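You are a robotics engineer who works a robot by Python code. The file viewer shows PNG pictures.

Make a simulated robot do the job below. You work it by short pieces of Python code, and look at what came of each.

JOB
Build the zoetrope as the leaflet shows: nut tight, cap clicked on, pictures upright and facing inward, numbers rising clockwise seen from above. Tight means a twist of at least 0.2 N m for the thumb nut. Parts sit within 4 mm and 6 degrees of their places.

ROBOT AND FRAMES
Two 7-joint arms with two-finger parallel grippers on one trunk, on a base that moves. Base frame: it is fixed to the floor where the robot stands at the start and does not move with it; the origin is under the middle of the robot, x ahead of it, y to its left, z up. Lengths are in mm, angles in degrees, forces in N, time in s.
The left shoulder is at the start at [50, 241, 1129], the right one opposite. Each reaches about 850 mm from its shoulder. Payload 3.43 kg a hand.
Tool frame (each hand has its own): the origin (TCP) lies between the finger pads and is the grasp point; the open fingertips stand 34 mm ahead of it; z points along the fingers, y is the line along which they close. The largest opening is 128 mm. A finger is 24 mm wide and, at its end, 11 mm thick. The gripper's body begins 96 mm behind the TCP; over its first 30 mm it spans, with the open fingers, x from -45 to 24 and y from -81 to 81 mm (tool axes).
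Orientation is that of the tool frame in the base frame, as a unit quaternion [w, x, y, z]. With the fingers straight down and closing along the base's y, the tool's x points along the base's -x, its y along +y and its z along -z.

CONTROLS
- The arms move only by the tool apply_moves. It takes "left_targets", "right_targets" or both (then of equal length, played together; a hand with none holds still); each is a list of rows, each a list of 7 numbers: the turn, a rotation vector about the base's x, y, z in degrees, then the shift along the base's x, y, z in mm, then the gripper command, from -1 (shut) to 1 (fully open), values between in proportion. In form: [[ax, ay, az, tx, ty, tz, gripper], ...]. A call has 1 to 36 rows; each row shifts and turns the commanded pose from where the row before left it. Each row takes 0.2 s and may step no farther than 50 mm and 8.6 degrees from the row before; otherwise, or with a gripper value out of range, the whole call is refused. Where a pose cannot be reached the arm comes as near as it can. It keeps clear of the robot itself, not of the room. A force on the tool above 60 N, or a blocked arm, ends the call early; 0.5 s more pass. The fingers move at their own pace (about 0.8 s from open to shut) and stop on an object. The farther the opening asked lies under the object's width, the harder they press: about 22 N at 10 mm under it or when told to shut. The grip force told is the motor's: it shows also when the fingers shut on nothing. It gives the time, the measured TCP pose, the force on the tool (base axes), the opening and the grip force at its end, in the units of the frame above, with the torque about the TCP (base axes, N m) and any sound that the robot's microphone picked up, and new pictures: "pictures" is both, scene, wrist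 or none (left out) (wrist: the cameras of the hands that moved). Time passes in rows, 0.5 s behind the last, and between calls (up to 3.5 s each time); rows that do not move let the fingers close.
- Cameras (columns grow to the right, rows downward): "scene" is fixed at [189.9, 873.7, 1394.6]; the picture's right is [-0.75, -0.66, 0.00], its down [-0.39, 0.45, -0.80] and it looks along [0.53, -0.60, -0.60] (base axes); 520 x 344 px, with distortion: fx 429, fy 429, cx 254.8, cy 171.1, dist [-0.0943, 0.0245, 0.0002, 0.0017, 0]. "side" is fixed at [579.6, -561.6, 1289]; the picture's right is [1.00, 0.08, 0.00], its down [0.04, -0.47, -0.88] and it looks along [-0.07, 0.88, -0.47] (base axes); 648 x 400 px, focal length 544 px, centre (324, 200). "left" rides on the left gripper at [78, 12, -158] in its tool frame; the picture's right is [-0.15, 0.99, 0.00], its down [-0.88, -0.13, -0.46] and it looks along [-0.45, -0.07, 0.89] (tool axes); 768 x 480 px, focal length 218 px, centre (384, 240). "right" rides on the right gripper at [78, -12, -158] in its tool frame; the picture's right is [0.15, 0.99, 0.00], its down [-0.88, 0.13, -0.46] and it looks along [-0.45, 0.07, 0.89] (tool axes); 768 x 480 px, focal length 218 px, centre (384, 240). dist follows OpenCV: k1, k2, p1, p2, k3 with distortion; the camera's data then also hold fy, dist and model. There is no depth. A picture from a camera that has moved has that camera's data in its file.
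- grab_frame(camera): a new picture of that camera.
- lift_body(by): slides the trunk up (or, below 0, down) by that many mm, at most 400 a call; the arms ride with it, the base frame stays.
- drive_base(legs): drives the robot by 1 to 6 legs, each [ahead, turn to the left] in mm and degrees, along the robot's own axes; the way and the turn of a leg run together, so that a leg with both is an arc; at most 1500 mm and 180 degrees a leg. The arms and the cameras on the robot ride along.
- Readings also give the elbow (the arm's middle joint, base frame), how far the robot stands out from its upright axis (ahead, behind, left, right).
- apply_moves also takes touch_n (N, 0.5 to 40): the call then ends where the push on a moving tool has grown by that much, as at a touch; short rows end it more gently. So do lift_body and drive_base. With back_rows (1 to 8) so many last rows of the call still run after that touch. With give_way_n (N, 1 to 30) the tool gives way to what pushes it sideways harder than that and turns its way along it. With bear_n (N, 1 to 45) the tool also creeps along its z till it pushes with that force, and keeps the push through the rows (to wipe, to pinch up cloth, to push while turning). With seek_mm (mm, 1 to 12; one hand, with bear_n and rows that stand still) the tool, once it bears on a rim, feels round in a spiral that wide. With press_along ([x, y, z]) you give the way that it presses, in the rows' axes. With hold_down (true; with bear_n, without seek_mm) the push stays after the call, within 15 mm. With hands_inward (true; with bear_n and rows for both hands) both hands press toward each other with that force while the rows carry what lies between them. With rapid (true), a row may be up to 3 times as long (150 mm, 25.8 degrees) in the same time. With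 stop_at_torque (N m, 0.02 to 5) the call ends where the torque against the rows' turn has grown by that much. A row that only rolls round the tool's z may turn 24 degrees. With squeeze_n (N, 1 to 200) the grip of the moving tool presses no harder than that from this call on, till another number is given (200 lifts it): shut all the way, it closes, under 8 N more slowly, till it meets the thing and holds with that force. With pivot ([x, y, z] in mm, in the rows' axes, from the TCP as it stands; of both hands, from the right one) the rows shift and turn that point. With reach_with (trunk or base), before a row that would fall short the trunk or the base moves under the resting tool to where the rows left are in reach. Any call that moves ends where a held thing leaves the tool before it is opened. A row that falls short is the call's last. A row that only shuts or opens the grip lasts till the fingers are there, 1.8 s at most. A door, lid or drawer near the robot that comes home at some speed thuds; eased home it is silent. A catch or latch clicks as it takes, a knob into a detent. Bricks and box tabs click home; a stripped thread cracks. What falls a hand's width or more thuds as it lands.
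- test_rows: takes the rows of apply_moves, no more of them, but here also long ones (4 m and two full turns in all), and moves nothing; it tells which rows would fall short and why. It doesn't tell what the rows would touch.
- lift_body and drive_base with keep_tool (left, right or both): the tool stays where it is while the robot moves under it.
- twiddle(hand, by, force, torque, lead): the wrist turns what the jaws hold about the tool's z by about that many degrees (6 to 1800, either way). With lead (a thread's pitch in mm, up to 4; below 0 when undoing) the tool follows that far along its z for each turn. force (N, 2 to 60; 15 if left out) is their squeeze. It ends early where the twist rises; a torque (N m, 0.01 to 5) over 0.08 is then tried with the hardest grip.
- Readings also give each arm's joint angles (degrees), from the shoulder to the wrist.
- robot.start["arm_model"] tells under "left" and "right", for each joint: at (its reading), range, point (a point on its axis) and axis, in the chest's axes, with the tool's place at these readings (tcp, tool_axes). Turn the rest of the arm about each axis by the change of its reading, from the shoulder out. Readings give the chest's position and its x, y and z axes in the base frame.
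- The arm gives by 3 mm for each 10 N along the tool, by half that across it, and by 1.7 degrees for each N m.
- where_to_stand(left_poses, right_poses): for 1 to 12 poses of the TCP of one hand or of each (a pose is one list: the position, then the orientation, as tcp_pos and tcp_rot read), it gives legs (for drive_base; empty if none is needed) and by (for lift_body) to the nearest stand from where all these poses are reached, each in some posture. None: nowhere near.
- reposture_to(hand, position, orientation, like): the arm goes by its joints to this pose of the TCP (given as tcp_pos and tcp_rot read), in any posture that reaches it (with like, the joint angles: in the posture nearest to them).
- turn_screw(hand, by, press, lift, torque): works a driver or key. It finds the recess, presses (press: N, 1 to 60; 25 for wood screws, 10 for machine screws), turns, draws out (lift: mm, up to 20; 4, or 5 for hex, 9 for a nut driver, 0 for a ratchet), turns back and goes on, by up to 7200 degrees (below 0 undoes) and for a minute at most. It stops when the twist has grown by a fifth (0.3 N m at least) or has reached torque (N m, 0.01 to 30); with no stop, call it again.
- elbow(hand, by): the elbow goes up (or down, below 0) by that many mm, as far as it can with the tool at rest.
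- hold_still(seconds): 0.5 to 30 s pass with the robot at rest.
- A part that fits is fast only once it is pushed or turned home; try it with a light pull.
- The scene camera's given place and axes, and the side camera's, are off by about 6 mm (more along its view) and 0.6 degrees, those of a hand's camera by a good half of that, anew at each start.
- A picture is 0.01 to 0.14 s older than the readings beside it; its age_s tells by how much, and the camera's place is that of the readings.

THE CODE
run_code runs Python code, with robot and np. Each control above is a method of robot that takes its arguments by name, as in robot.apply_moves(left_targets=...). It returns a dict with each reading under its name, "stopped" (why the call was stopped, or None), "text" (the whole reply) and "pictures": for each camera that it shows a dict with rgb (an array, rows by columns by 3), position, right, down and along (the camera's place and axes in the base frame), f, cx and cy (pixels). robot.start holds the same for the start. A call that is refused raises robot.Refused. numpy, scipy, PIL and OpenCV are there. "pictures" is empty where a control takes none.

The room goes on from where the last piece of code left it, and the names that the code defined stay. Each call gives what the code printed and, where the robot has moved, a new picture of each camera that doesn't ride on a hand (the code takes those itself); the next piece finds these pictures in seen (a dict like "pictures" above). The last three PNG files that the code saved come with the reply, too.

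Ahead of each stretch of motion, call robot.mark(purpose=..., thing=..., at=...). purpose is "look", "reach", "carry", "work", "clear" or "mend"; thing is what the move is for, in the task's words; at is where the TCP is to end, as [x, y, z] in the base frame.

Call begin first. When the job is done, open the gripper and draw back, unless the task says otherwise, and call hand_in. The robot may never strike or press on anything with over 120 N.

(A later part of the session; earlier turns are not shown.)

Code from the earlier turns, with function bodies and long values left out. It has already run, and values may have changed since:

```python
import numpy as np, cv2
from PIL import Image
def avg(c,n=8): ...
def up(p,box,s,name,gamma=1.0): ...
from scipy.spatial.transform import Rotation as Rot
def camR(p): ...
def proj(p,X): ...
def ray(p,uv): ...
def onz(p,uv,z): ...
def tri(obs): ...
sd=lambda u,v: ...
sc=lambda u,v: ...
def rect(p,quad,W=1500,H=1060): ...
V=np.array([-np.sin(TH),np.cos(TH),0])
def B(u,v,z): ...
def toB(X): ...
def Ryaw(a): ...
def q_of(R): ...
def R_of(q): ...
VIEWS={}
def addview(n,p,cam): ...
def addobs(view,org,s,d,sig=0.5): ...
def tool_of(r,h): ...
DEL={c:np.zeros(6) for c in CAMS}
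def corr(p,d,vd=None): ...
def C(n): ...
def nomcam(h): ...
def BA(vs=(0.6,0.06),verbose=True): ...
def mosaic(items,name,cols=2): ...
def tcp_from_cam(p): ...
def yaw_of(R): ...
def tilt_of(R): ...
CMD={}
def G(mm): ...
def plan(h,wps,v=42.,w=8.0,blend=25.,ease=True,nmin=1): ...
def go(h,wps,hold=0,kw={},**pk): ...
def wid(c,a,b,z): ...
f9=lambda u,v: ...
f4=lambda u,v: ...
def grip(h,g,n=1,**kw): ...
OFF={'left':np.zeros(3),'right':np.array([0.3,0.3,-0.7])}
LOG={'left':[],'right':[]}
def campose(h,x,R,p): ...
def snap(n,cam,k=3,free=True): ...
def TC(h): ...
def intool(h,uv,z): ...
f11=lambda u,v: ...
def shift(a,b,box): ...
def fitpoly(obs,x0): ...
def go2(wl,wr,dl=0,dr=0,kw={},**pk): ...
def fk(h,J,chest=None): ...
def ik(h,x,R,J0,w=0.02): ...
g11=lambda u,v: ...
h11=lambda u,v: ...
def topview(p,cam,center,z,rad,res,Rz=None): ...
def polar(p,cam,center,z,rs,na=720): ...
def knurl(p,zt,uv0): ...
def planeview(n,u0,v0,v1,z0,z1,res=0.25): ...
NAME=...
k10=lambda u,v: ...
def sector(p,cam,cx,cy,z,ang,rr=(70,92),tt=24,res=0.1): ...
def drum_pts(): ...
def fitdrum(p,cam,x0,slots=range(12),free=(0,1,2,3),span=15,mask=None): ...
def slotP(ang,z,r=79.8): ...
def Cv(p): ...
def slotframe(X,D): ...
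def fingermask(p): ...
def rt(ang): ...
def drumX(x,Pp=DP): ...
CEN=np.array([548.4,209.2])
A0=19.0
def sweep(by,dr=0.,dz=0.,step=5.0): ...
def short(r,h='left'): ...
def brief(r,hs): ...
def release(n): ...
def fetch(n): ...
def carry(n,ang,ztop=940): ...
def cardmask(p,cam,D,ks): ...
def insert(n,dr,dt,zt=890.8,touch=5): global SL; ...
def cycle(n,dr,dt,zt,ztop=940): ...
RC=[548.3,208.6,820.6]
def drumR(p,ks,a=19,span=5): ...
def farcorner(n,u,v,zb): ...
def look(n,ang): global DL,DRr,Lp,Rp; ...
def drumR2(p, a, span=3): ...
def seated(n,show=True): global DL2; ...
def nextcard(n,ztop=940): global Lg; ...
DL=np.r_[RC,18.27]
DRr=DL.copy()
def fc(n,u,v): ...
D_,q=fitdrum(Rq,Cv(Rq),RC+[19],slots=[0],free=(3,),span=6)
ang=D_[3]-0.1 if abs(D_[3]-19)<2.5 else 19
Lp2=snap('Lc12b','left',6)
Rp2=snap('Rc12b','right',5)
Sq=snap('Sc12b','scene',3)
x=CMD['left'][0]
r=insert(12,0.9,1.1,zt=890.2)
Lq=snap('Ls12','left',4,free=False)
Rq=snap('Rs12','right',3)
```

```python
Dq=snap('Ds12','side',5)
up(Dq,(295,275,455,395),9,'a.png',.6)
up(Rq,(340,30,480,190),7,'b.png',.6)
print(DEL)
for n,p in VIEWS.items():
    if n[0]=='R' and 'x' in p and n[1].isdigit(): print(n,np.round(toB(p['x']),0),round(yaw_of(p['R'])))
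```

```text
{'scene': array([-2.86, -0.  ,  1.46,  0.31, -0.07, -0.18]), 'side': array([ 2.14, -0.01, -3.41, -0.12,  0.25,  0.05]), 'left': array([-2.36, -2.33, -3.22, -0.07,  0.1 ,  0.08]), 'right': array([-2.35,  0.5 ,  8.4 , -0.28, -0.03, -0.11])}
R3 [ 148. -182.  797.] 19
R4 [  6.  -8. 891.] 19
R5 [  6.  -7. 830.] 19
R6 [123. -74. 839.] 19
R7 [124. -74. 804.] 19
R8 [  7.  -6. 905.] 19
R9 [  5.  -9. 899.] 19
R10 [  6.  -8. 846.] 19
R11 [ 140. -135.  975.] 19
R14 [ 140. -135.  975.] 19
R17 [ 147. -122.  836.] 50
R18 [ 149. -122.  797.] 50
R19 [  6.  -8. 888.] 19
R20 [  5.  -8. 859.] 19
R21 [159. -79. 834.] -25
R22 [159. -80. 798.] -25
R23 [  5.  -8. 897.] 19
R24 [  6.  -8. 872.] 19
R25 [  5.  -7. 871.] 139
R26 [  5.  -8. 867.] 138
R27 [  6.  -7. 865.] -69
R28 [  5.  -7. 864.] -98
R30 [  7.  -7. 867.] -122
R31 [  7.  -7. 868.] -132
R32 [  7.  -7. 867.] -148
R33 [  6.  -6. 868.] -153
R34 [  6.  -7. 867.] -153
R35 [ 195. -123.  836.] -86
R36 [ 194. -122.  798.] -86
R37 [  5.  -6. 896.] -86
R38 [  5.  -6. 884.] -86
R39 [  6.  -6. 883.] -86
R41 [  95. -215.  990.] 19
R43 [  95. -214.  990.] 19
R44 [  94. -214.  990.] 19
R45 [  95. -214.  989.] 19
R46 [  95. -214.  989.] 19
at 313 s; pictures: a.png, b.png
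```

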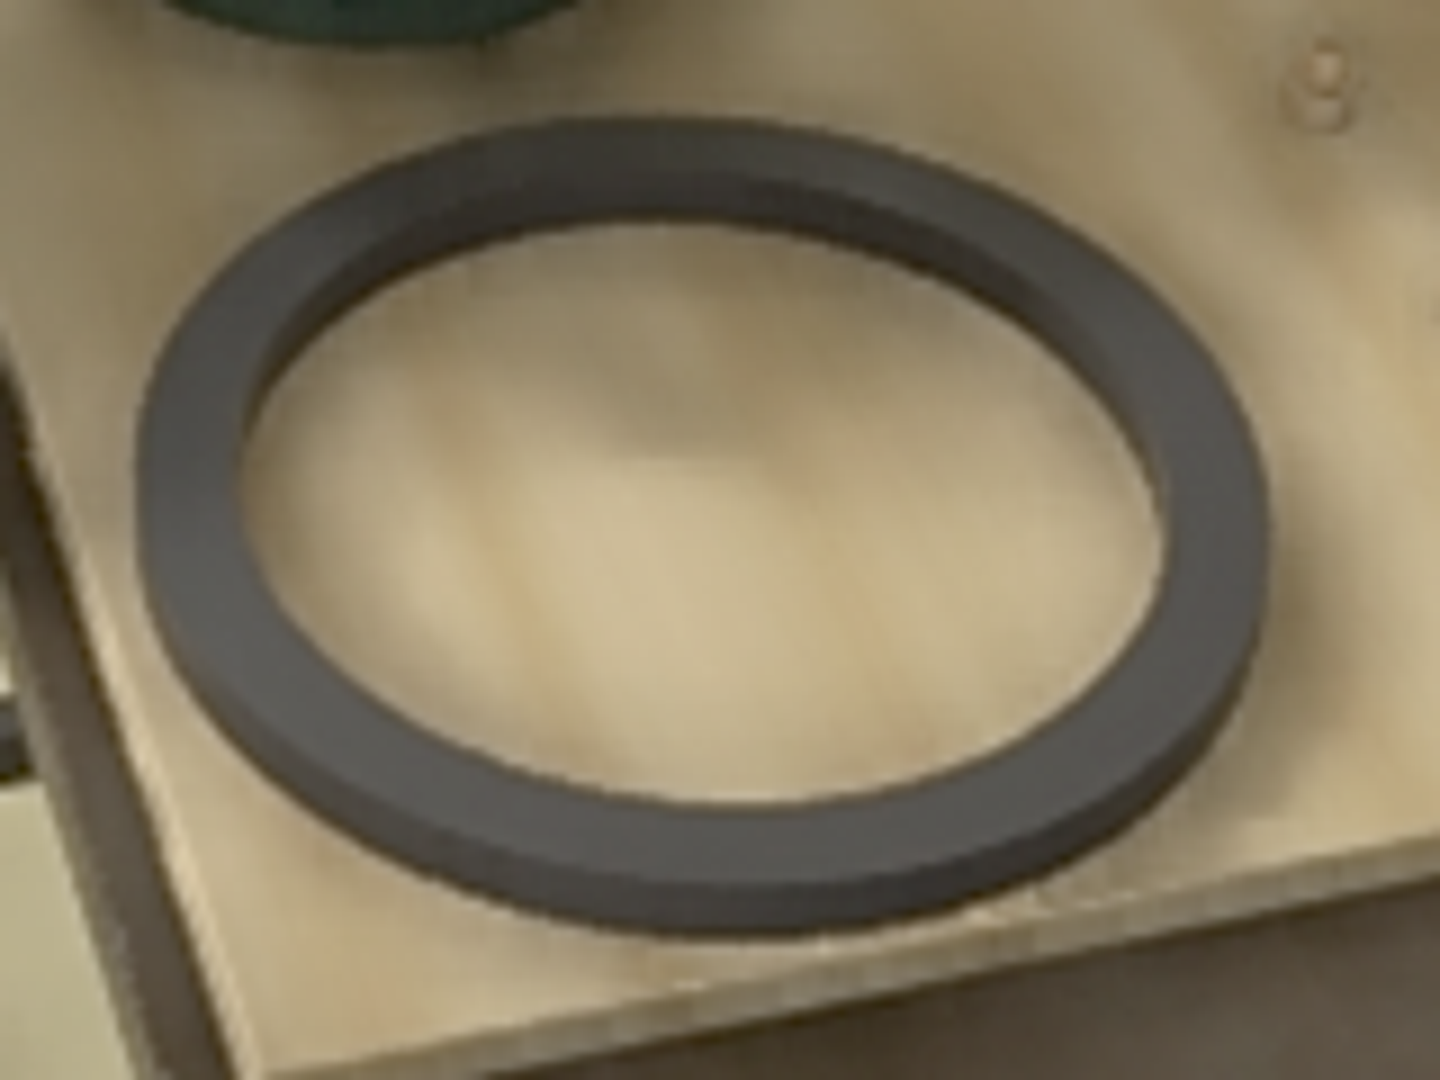

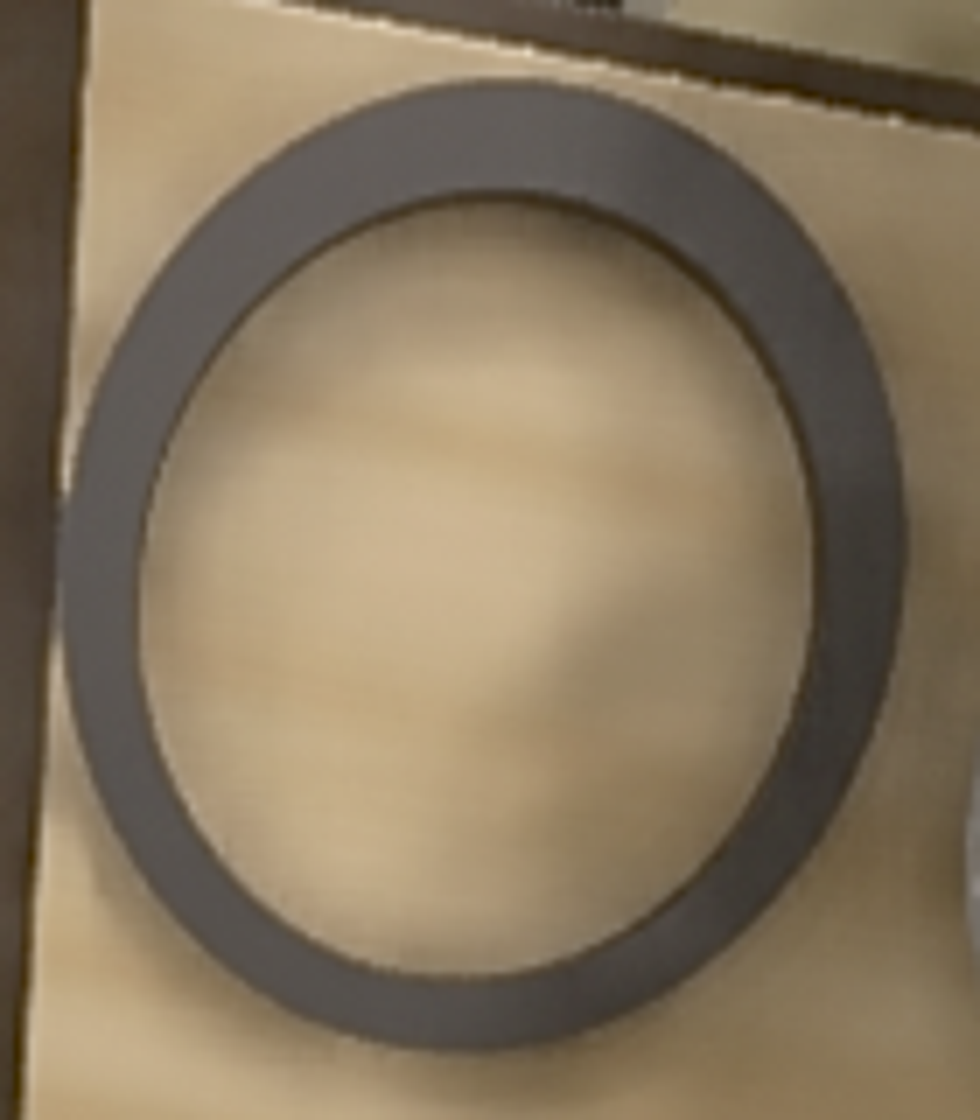

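```python
from scipy.optimize import least_squares
from scipy.ndimage import map_coordinates
def ringedges(p,cam,c,z,r0,sgn,angs,half=7):
    """edge points (uv) along radial lines; sgn +1: dark inside -> bright outside"""
    g=p['rgb'].astype(float); g=g[...,0]
    out=[]
    for a in angs:
        rs=np.linspace(r0-half,r0+half,57); P=np.c_[c[0]+rs*np.cos(a),c[1]+rs*np.sin(a),np.full(57,z)]
        uv=proj(cam,P)
        if uv.min()<2 or uv[:,0].max()>g.shape[1]-2 or uv[:,1].max()>g.shape[0]-2: continue
        v=map_coordinates(g,[uv[:,1]-.5,uv[:,0]-.5],order=3,prefilter=False)
        d=sgn*np.gradient(v); i=np.argmax(d)
        if i<3 or i>53 or (v.max()-v.min())<35: continue
        w=np.clip(d-0.5*d[i],0,None); m=np.abs(np.arange(57)-i)<10; w=w*m
        out.append((w[:,None]*uv).sum(0)/w.sum())
    return np.array(out)
def ringres(q,data,zb=759.7):
    res=[]
    for cam,eo,ei in data:
        for e,kind in((eo,'o'),(ei,'i')):
            if len(e)==0: continue
            D=np.array([ray(cam,u) for u in e]); P=cam['position']
            rr=[np.linalg.norm((P+D*((z-P[2])/D[:,2])[:,None])[:,:2]-q[:2],axis=1) for z in np.linspace(zb,q[4],7)]
            res.append(np.min(rr,0)-q[2] if kind=='o' else np.max(rr,0)-q[3])
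    return np.concatenate(res)
c0=B(5,-190,0)[:2]
angs=np.radians(np.arange(0,360,4))
cam=Cv(Rq); c0=np.mean([onz(cam,np.array(u),770)[:2] for u in [(340+490/7,30+80/7),(340+470/7,30+1050/7)]],0); print(c0,toB([*c0,0]))
for names in (['Rs12'],['Ds12'],['Rs12','Ds12'],['R41','D41'],['Rc5','Ds5','R11']):
    q=np.array([*c0,88,72,771.])
    for it in range(3):
        data=[(C(n),ringedges(VIEWS[n],C(n),q[:2],766,q[2]+1,1,angs,10),ringedges(VIEWS[n],C(n),q[:2],766,q[3]-1,-1,angs,10)) for n in names]
        s=least_squares(ringres,q,args=(data,),loss='soft_l1',f_scale=.4); q=s.x
    print(names,np.round(q,2),np.round(toB([*q[:2],0]),1),'med res',np.median(np.abs(s.fun)).round(2),len(s.fun))
```

```text
[609.39  32.51] [   6.21 -194.5     0.  ]
['Rs12'] [609.83  32.64  88.63  73.03 772.33] [   6.7 -194.5    0. ] med res 0.11 176
['Ds12'] [608.97  34.32  88.83  72.9  770.89] [   6.4 -192.7    0. ] med res 0.12 176
['Rs12', 'Ds12'] [609.41  32.96  88.36  73.13 772.43] [   6.4 -194.1    0. ] med res 0.42 352
['R41', 'D41'] [609.55  32.69  88.25  73.23 772.77] [   6.4 -194.4    0. ] med res 0.56 349
['Rc5', 'Ds5', 'R11'] [609.38  33.37  88.64  73.08 771.86] [   6.5 -193.7    0. ] med res 0.42 473
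at 313 s; pictures: none, as the robot has not moved
```

```python
RC=np.array([609.7,32.8]); RO,RI,RH=88.6,73.0,12.0; RM=(RO+RI)/2
cs=Cv(Sq)
for uv in [(410/3,880/3),(682/3,518/3)]: print('leaflet foot',np.round(toB(onz(cs,np.array(uv),750))))
GP=np.array([*(RC-RM*V[:2]),797.5]); print(GP,toB(GP),OFF)
x=CMD['left'][0].copy()
gsave=CMD['left'][2]; CMD['left'][2]=G(14)
wl=[([x[0],x[1],950],None,None),(B(70,190,990),Ryaw(10),G(40))]
rows,_=plan('left',wl); CMD['left'][2]=gsave
print(len(rows),robot.test_rows(left_targets=rows)['text'][:700])
wr=[(GP+[0,0,50],Ryaw(19),G(36)),(GP,None,None)]
PP=np.array([*(CEN[:2]-RM*V[:2]),915])
rows,_=plan('right',wr+[(GP+[0,0,160],None,None),(PP+[0,0,40],None,None),(PP,None,None)])
print(len(rows),robot.test_rows(right_targets=rows)['text'][:700])
print([ (np.round(a,1),np.round(toB(b))) for a,b in LOG['right'][:24]])
```

```text
leaflet foot [273. 363. 750.]
leaflet foot [276. -38. 750.]
[636.01 -43.6  797.5 ] [   6.59 -275.13  797.5 ] {'left': array([0., 0., 0.]), 'right': array([0., 0., 0.])}
14 every row is in reach
17 every row is in reach
[(array([ 0.7,  0.5, -0.7]), array([ 148., -182.,  798.])), (array([-0. , -0.4, -1.4]), array([  6.,  -8., 892.])), (array([-0.6, -0.4, -1. ]), array([124., -74., 840.])), (array([ 0.6, -1. , -1. ]), array([124., -74., 805.])), (array([0.5, 1.2, 0.4]), array([  6.,  -7., 905.])), (array([ 0.5,  0.5, -0.5]), array([  4.,  -9., 900.])), (array([-0.1,  0. ,  1.3]), array([ 140., -135.,  975.])), (array([-0., -0.,  1.]), array([ 140., -135.,  975.])), (array([-1.1,  0.4,  2.5]), array([ 147., -123.,  835.])), (array([ 1.1,  1.4, -1.1]), array([ 148., -123.,  798.])), (array([ 0.9,  0.3, -1.2]), array([  5.,  -8., 889.])), (array([-0.7,  0.5, -1.8]), array([159., -79., 835.])), (array([-0.4,  0.4,  0.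 ]), array([159., -80., 798.])), (array([-0.6, -0.7,  1.5]), array([  5.,  -8., 896.])), (array([ 1.2, -1.6,  1.2]), array([ 194., -122.,  835.])), (array([-1.4,  0.4,  0.1]), array([ 195., -122.,  798.])), (array([-1.5,  0.9, -1. ]), array([  5.,  -7., 897.])), (array([-0.5,  0.5, -0.2]), array([  95., -215.,  990.])), (array([-1.3,  1.1, -0.9]), array([  95., -215.,  990.])), (array([-1.3,  1. , -0.9]), array([  95., -215.,  990.])), (array([-1.9,  1.5, -0.8]), array([  95., -215.,  990.])), (array([-0.9,  1.7, -2.1]), array([  95., -215.,  990.])), (array([-0.7,  1.8, -2.3]), array([  95., -215.,  990.])), (array([-1. ,  1.8, -2.2]), array([  95., -215.,  990.]))]
at 313 s; pictures: scene, side
```

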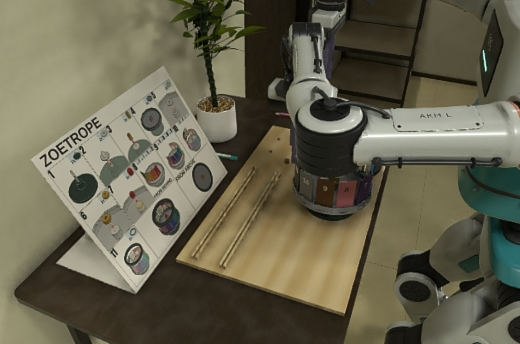

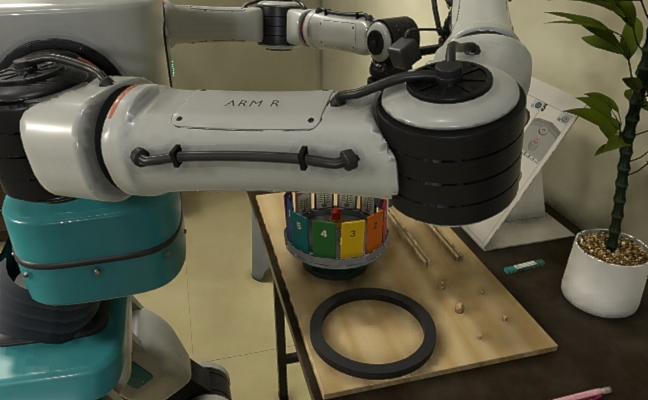

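```python
x=CMD['left'][0].copy()
LPK=B(70,190,990)
robot.mark(purpose="clear",thing=f"picture card 12 ({NAME[12]})",at=list(map(float,LPK)))
grip('left',G(14))
robot.mark(purpose="reach",thing="top ring",at=list(map(float,GP+[0,0,30])))
r=go2([([x[0],x[1],955],None,None),(LPK,Ryaw(10),G(40))],[(GP+[0,0,70],Ryaw(19),G(36)),(GP+[0,0,30],None,None)],dr=3)
print(r['left_joint angles'],r['right_joint angles'])
La=snap('L50','left',5); Ra=snap('R50','right',5); Da=snap('D50','side',4); Sa=snap('S50','scene',4)
up(La,(0,0,768,480),2,'a.png',.8); up(Ra,(0,0,768,480),2,'b.png',.8)
```

```text
t 314.4 None tcp [622.8, 236.8, 890.6] F [0.5, -0.1, 0.3] T [0.01, 0.02, 0.05] open 13.9 []
  t 318.2 None tcp [544.4, 418.1, 988.6] F [-1.0, 0.1, 0.1] T [0.02, -0.03, 0.0] open 40.2 []
  t 318.2 None tcp [634.8, -43.3, 827.5] F [-0.5, -0.3, -0.5] T [-0.02, 0.0, 0.03] open 35.0 []
[91.5, 51.7, -75.4, 105.2, 95.0, -104.9, 45.0] [76.6, 54.4, -88.9, 121.3, -101.9, 85.9, -112.4]
L50 cam-cmd [-0.22 -0.51 -0.15] read-cmd [-0.13  1.26 -1.4 ] yaw 10.01 tilt [0.05 0.09]
R50 cam-cmd [-0.67  2.03  1.35] read-cmd [-1.21  0.3   0.  ] yaw 19.03 tilt [ 0.12 -0.26]
at 318 s; pictures: scene, side, a.png, b.png
```

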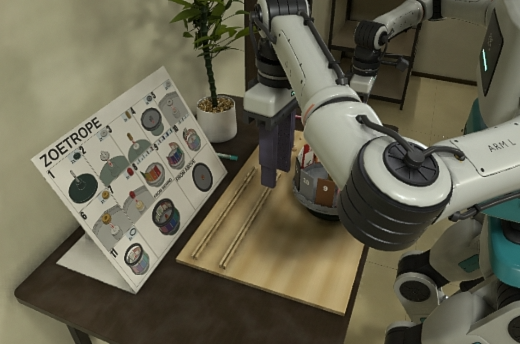

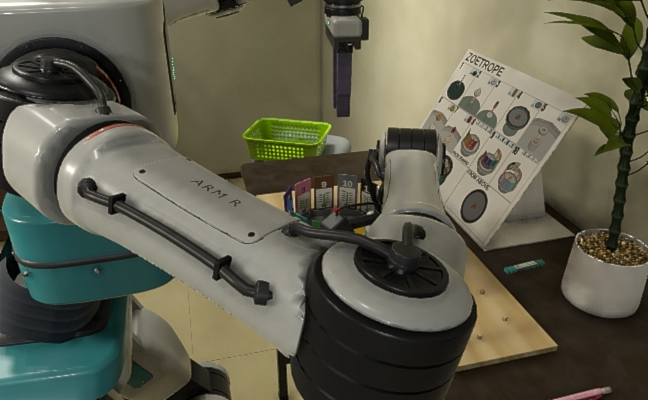

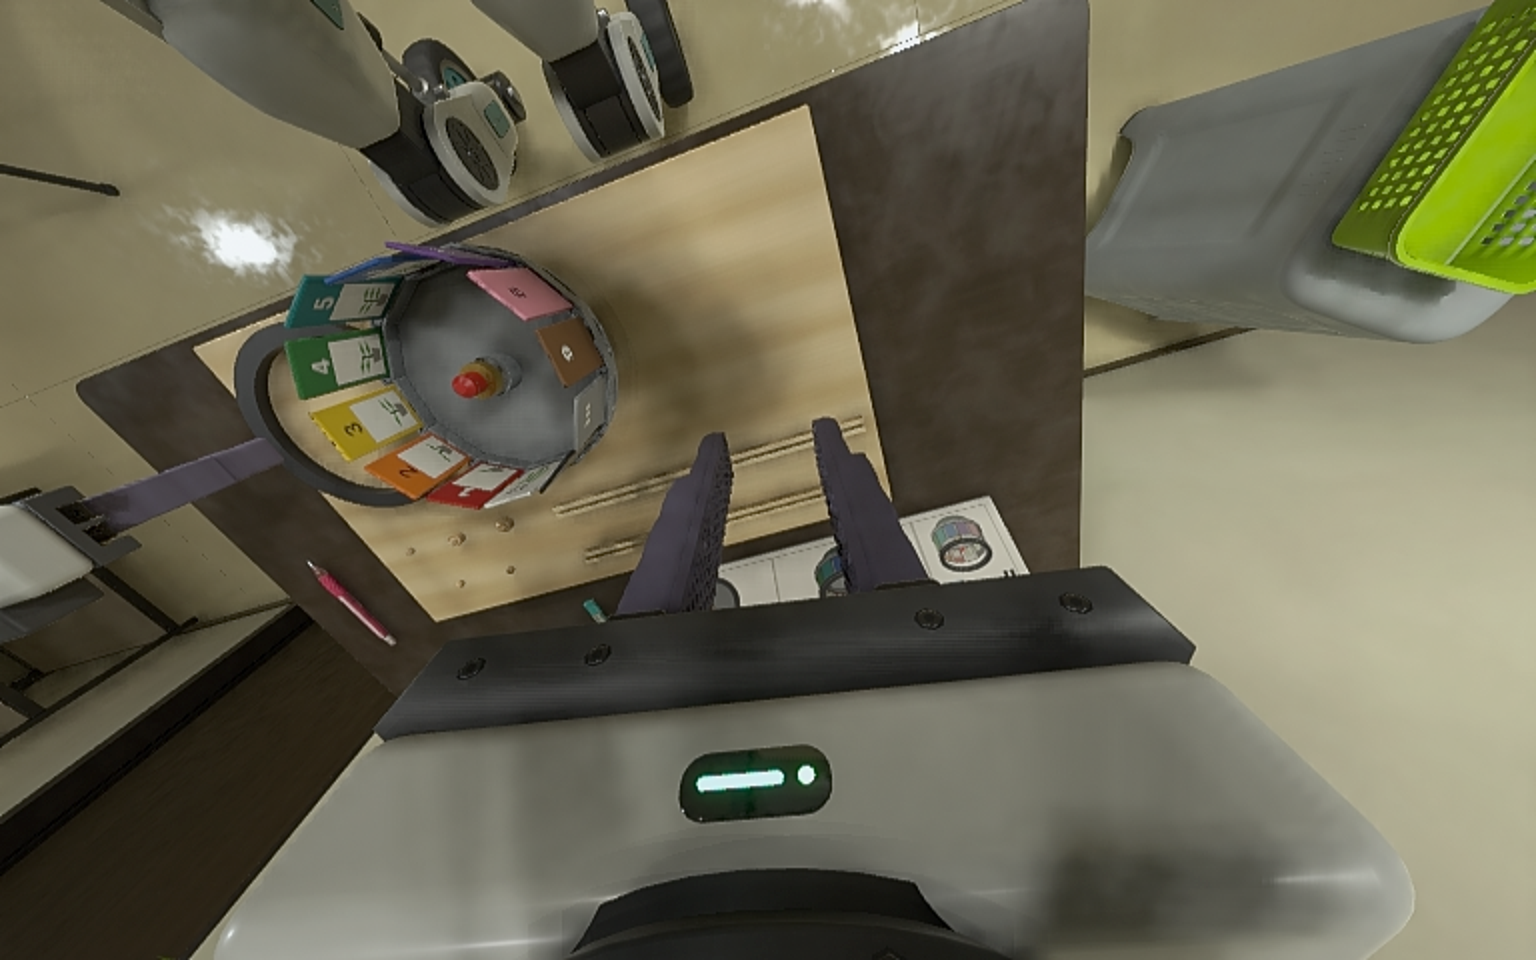

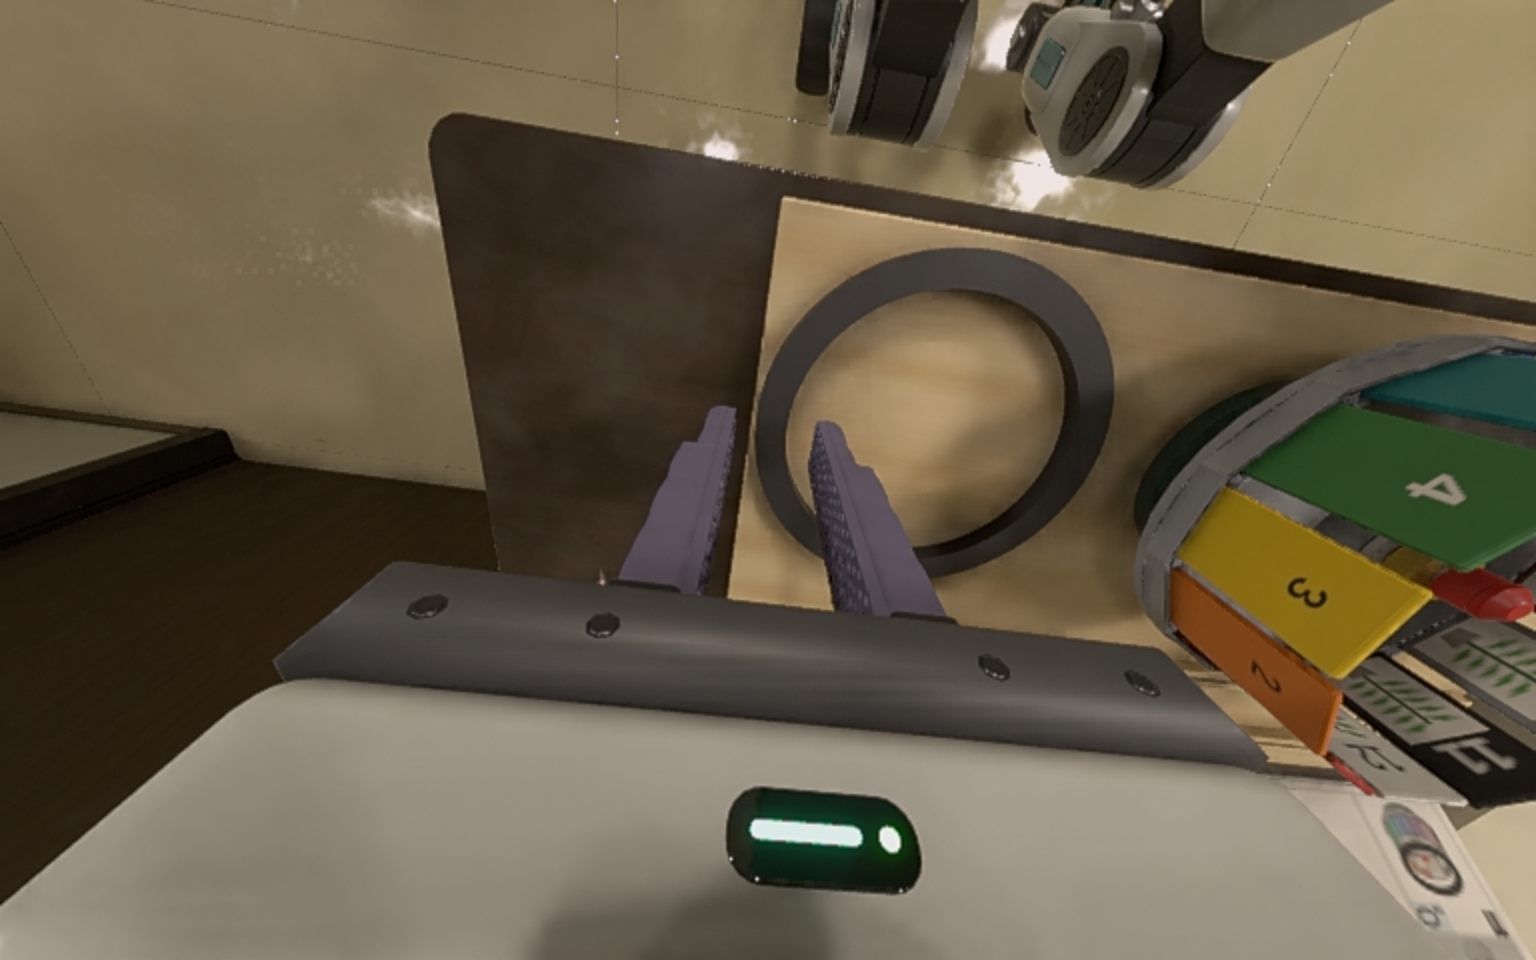

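```python
def tv(n,z,cen=None,rad=105,res=0.25,circles=(73,88.6),g=.7):
    cen=CEN if cen is None else cen
    a=topview(VIEWS[n],C(n),cen,z,rad,res); a=(255*(a/255.)**g).astype(np.uint8).copy()
    m=a.shape[0]/2
    for r_ in circles: cv2.circle(a,(int(m*16),int(m*16)),int(r_/res*16),(0,255,255),1,cv2.LINE_AA,4)
    cv2.drawMarker(a,(int(m),int(m)),(0,255,255),cv2.MARKER_CROSS,14,1)
    return a
Image.fromarray(np.hstack([tv('L50',884),tv('Rs12',884)])).save('a.png')
up(La,(130,105,320,265),7,'b.png',.7)
q=np.array([*RC,88.6,73,771.7])
an=np.radians(np.r_[np.arange(20,285,3)])
for it in range(3):
    data=[(C('R50'),ringedges(Ra,C('R50'),q[:2],766,q[2]+1,1,an,10),ringedges(Ra,C('R50'),q[:2],766,q[3]-1,-1,an,10))]
    s=least_squares(ringres,q,args=(data,),loss='soft_l1',f_scale=.4); q=s.x
print(np.round(q,2),np.median(np.abs(s.fun)),'tcp',Ra['x'],'rel B',toB([*q[:2],0])-toB(Ra['x']))
```

```text
[609.64  33.16  89.29  73.13 770.99] 0.11493127947832704 tcp [635.54 -43.02 827.84] rel B [   0.31   80.45 -827.84]
at 318 s; pictures: a.png, b.png
```

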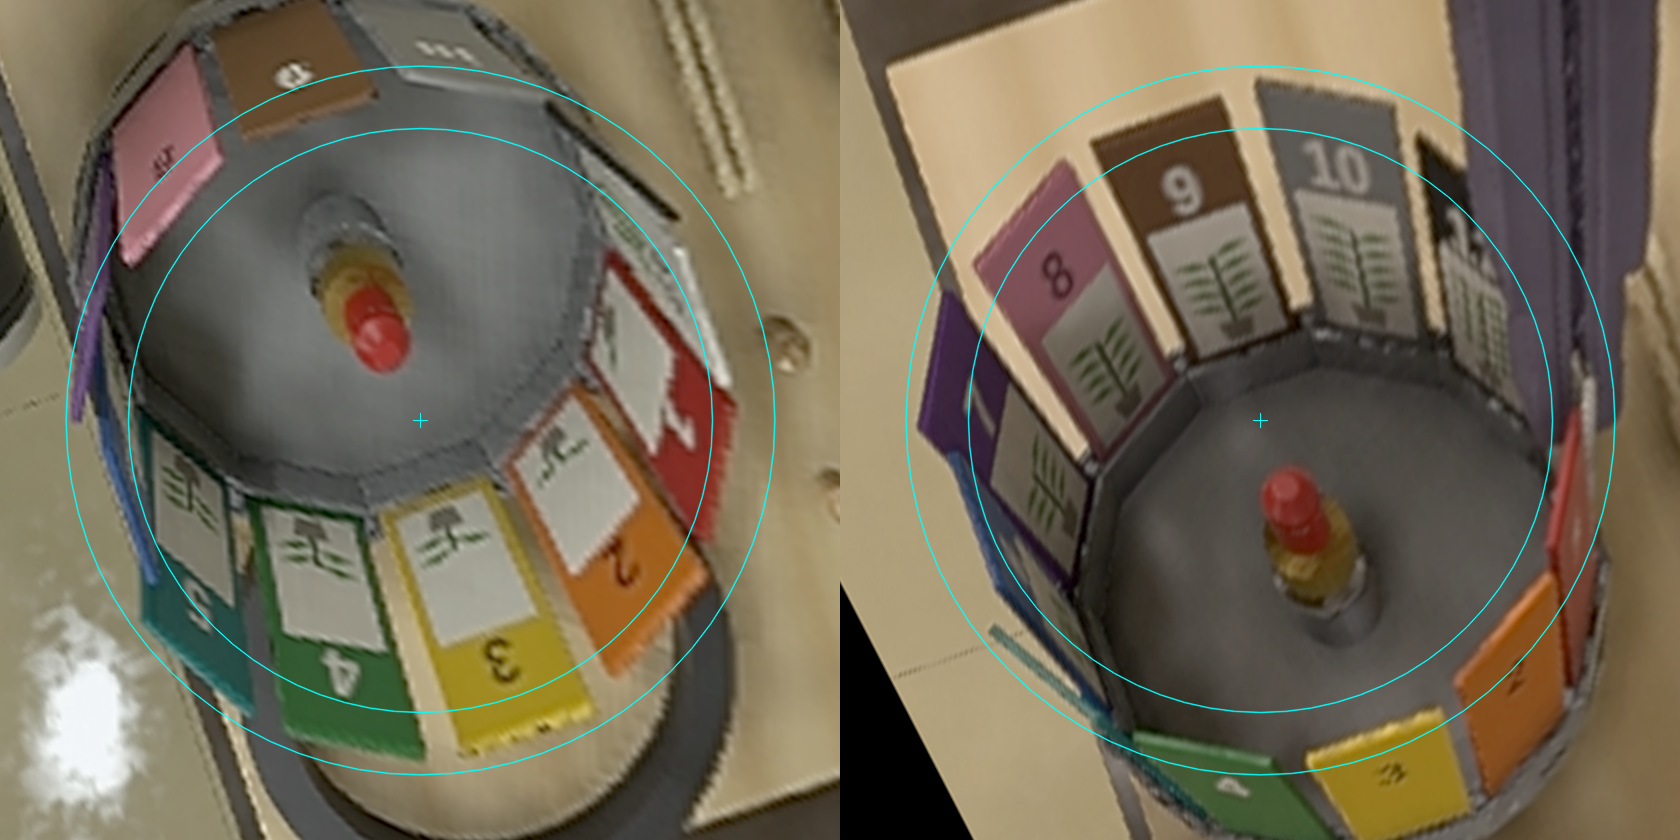

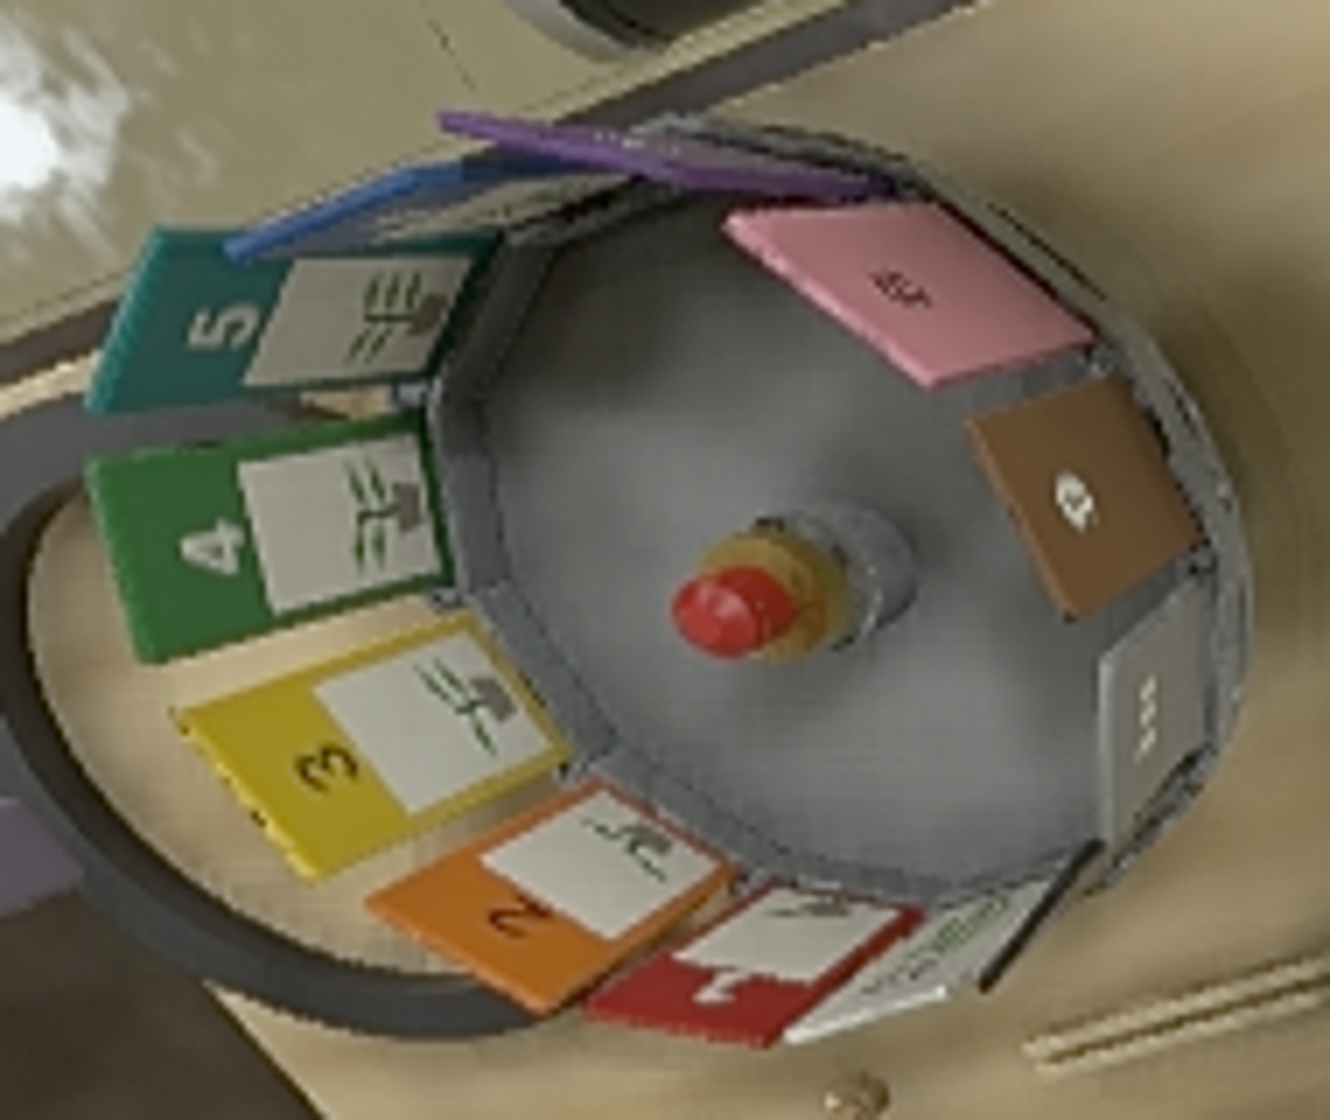

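```python
GP2=GP.copy(); GP2[2]=795.8
robot.mark(purpose="reach",thing="top ring",at=list(map(float,GP2)))
r=go('right',[(GP2,None,G(28))],v=5,ease=False,kw=dict(touch_n=6))
r=grip('right',-1,squeeze_n=200)
print(r['right_grip_force'],r['right_opening'])
Rg=snap('R51','right',5,free=False)
F0=np.array(r['right_wrist_force'])
if 11<r['right_opening']<19:
    x=CMD['right'][0].copy()
    robot.mark(purpose="carry",thing="top ring",at=[float(x[0]),float(x[1]),955.])
    r=go('right',[([x[0],x[1],955],None,None)],v=28,hold=2)
    print(r['text'][:900])
    Rh=snap('R52','right',6); Lh=snap('L52','left',5)
    mosaic([(Rg,(350,120,640,330),3,.7),(Rh,(350,120,640,330),3,.7),(Lh,(0,80,330,290),2.6,.7)],'a.png')
```

```text
t 320.5 None tcp [635.2, -42.5, 794.5] F [-0.1, 0.0, -0.1] T [0.01, 0.02, 0.02] open 32.3 []
  t 321.1 None tcp [635.0, -42.5, 794.5] F [-0.2, 0.2, -1.3] T [0.03, 0.0, -0.02] open 16.4 []
22.3 16.4
R51 cam-cmd [ 0.17  2.71 -0.09] read-cmd [-1.01  1.1  -1.3 ] yaw 18.97 tilt [ 0.1  -0.37]
  t 323.2 None tcp [636.7, -42.3, 954.0] F [0.7, 0.0, -1.0] T [-0.06, -0.02, 0.0] open 16.4 []
time: 323.2
left_tcp_pos: [544.4, 418.1, 988.5]
left_tcp_rot: [0.0, -0.087, 0.996, 0.0]
left_wrist_force: [0.1, 0.4, 0.0]
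left_mean force: [-0.21, 0.08, 0.27]
left_wrist_torque: [0.02, -0.02, 0.0]
left_opening: 40.2
left_grip_force: 0.2
left_joint angles: [91.5, 51.7, -75.4, 105.2, 95.0, -105.0, 45.0]
left_elbow: [297.3, 567.1, 1142.6]
right_tcp_pos: [636.7, -42.3, 954.0]
right_tcp_rot: [0.001, -0.164, 0.986, -0.005]
right_wrist_force: [0.7, 0.0, -1.0]
right_mean force: [-0.31, -0.01, -0.6]
right_wrist_torque: [-0.06, -0.02, 0.0]
right_opening: 16.4
right_grip_force: 22.0
right_joint angles: [90.3, 53.9, -79.3, 121.8, -84.2, 99.6, -111.3]
right_elbow: [603.8, -335.4, 1143.0]
right joints allow a turn about the tool's z of: [280.0, -60.0]
trunk travel left (down, up): [-300.0, 101.0]
robot x, y, heading: [205.9, 31.9, 19.3]
stands out: [490.0, 280.0, 540.0, 543.0]
chest position: [208.7, 
R52 cam-cmd [-0.86  1.59 -0.55] read-cmd [ 0.69  1.3  -1.  ] yaw 18.89 tilt [ 0.12 -0.51]
L52 cam-cmd [-0.15 -0.54 -0.16] read-cmd [-0.13  1.26 -1.5 ] yaw 9.99 tilt [0.05 0.1 ]
at 323 s; pictures: scene, side, a.png
```

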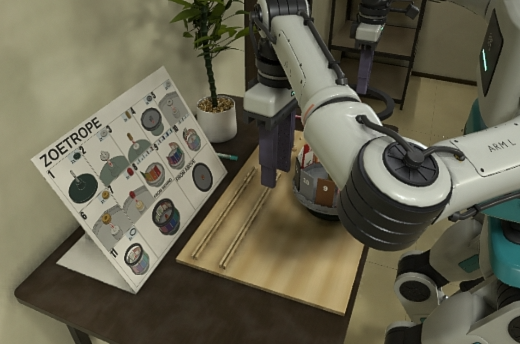

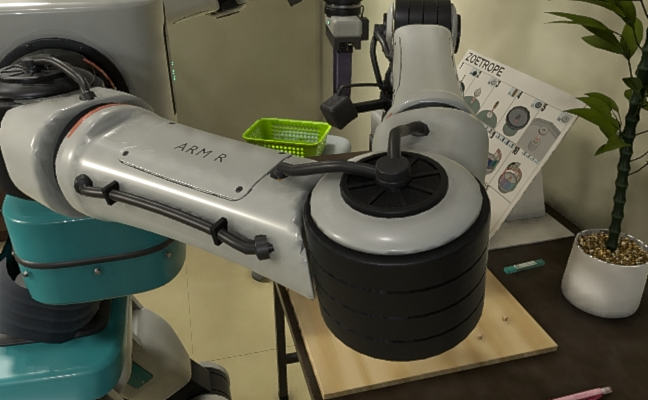

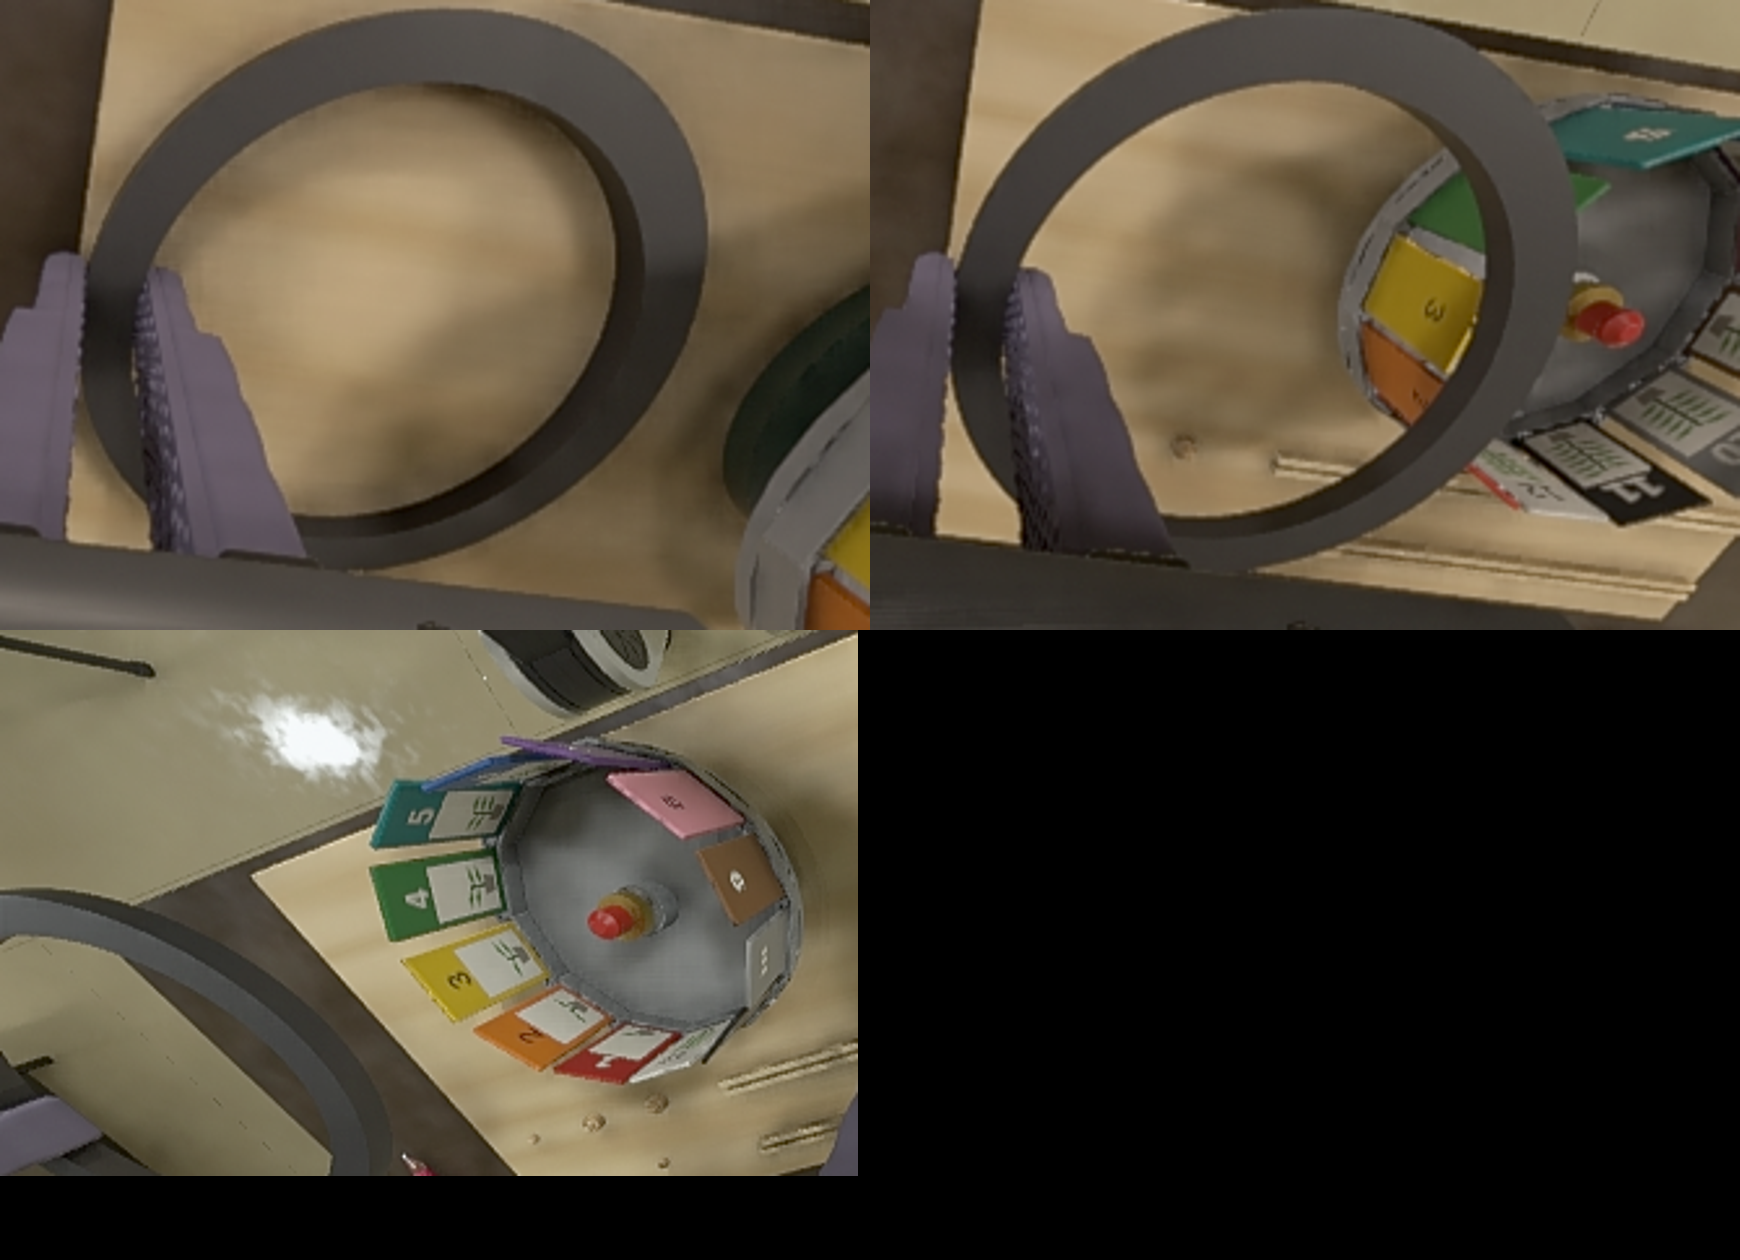

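```python
def ringres6(q,data,ro,ri,h):
    # q: cx,cy,zb,tilt x,tilt y (deg)
    Rr=Rot.from_rotvec(np.radians([q[3],q[4],0])).as_matrix(); res=[]
    for cam,eo,ei in data:
        for e,kind in((eo,'o'),(ei,'i')):
            if len(e)==0: continue
            D=np.array([ray(cam,u) for u in e])@Rr; P=(cam['position']-q[:3])@Rr
            rr=[np.linalg.norm((P+D*((z-P[2])/D[:,2])[:,None])[:,:2],axis=1) for z in np.linspace(0,h,7)]
            res.append(np.min(rr,0)-ro if kind=='o' else np.max(rr,0)-ri)
    return np.concatenate(res)
def fitring(names,q0,an,ro=89.,ri=73.1,h=11.8,half=6,fix=None):
    q=np.array(q0,float)
    for it in range(3):
        data=[(C(n),ringedges(VIEWS[n],C(n),q[:2],q[2]+8,ro+1,1,an,half),ringedges(VIEWS[n],C(n),q[:2],q[2]+6,ri-2,-1,an,half+2)) for n in names]
        if fix is None: s=least_squares(ringres6,q,args=(data,ro,ri,h),loss='cauchy',f_scale=.3); q=s.x
        else:
            s=least_squares(lambda a:ringres6(np.r_[a,q[2:]],data,ro,ri,h),q[:2],loss='cauchy',f_scale=.3); q[:2]=s.x
    return q,np.median(np.abs(s.fun)),len(s.fun)
an=np.radians(np.r_[np.arange(35,275,2)])
for n in ['R51','R52']:
    p=VIEWS[n]; q0=[*(p['x'][:2]+81*V[:2]),p['x'][2]-35.4,0,0]
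    q,m,k=fitring([n],q0,an); print(n,np.round(q,2),round(m,2),k,'in tool',np.round(p['R'].inv().apply(q[:3]-p['x']),2),'tcp',p['x'])
    q,m,k=fitring([n],q0,an,fix=1); print('   level',np.round(q,2),round(m,2),k,'in tool',np.round(p['R'].inv().apply(q[:3]-p['x']),2))
print(CMD['right'])
print(r['right_tcp_rot'], R_of(r['right_tcp_rot']).apply([0,0,1]), R_of(r['right_tcp_rot']).apply([0,1,0]))
```

```text
R51 [609.46  34.07 760.43   0.06  -0.04] 0.07 232 in tool [ 0.06 80.37 34.13] tcp [635.59 -41.69 795.1 ]
   level [609.29  34.74 759.7    0.     0.  ] 0.25 231 in tool [ 0.   81.07 34.86]
R52 [609.82  33.09 919.33   0.11  -0.28] 0.13 183 in tool [ 0.11 80.66 34.56] tcp [635.96 -42.88 954.61]
   level [609.82  33.19 919.21   0.     0.  ] 0.19 183 in tool [ 0.08 80.75 34.67]
[array([636.01, -43.6 , 955.  ]), Rotation.from_matrix(array([[-0.95, -0.33,  0.  ],
                            [-0.33,  0.95,  0.  ],
                            [-0.  ,  0.  , -1.  ]])), -1]
[0.001, -0.164, 0.986, -0.005] [ 0.   -0.01 -1.  ] [-0.32  0.95 -0.01]
at 323 s; pictures: none, as the robot has not moved
```

```python
PP=np.array([*(CEN[:2]-80.7*V[:2]+[0.3,-0.8]),926.])
robot.mark(purpose="carry",thing="top ring",at=list(map(float,PP)))
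r=go('right',[([PP[0],PP[1],950],None,None),(PP,None,None)],v=26,blend=20)
Rh=snap('R53','right',6); Lh=snap('L53','left',6); Dh=snap('D53','side',4); Sh=snap('S53','scene',4)
mosaic([(Rh,(360,110,610,320),4,.7),(Lh,(100,100,330,290),4,.7)],'a.png')
rc=Rh['x']+Rh['R'].apply([0.1,80.7,34.5]); print('ring centre',rc,'vs',CEN)
Image.fromarray(np.hstack([tv('L53',885),tv('R53',885)])).save('b.png')
```

```text
t 325.6 None tcp [574.7, 132.4, 924.1] F [0.1, 0.0, -0.7] T [-0.02, -0.02, 0.0] open 16.4 []
R53 cam-cmd [-0.89  0.31 -1.14] read-cmd [-0.27  0.3  -1.9 ] yaw 18.95 tilt [ 0.26 -0.09]
L53 cam-cmd [-0.14 -0.55 -0.16] read-cmd [-0.03  1.26 -1.5 ] yaw 9.99 tilt [0.05 0.09]
ring centre [548.53 208.49 890.5 ] vs [548.4 209.2]
at 326 s; pictures: scene, side, a.png, b.png
```

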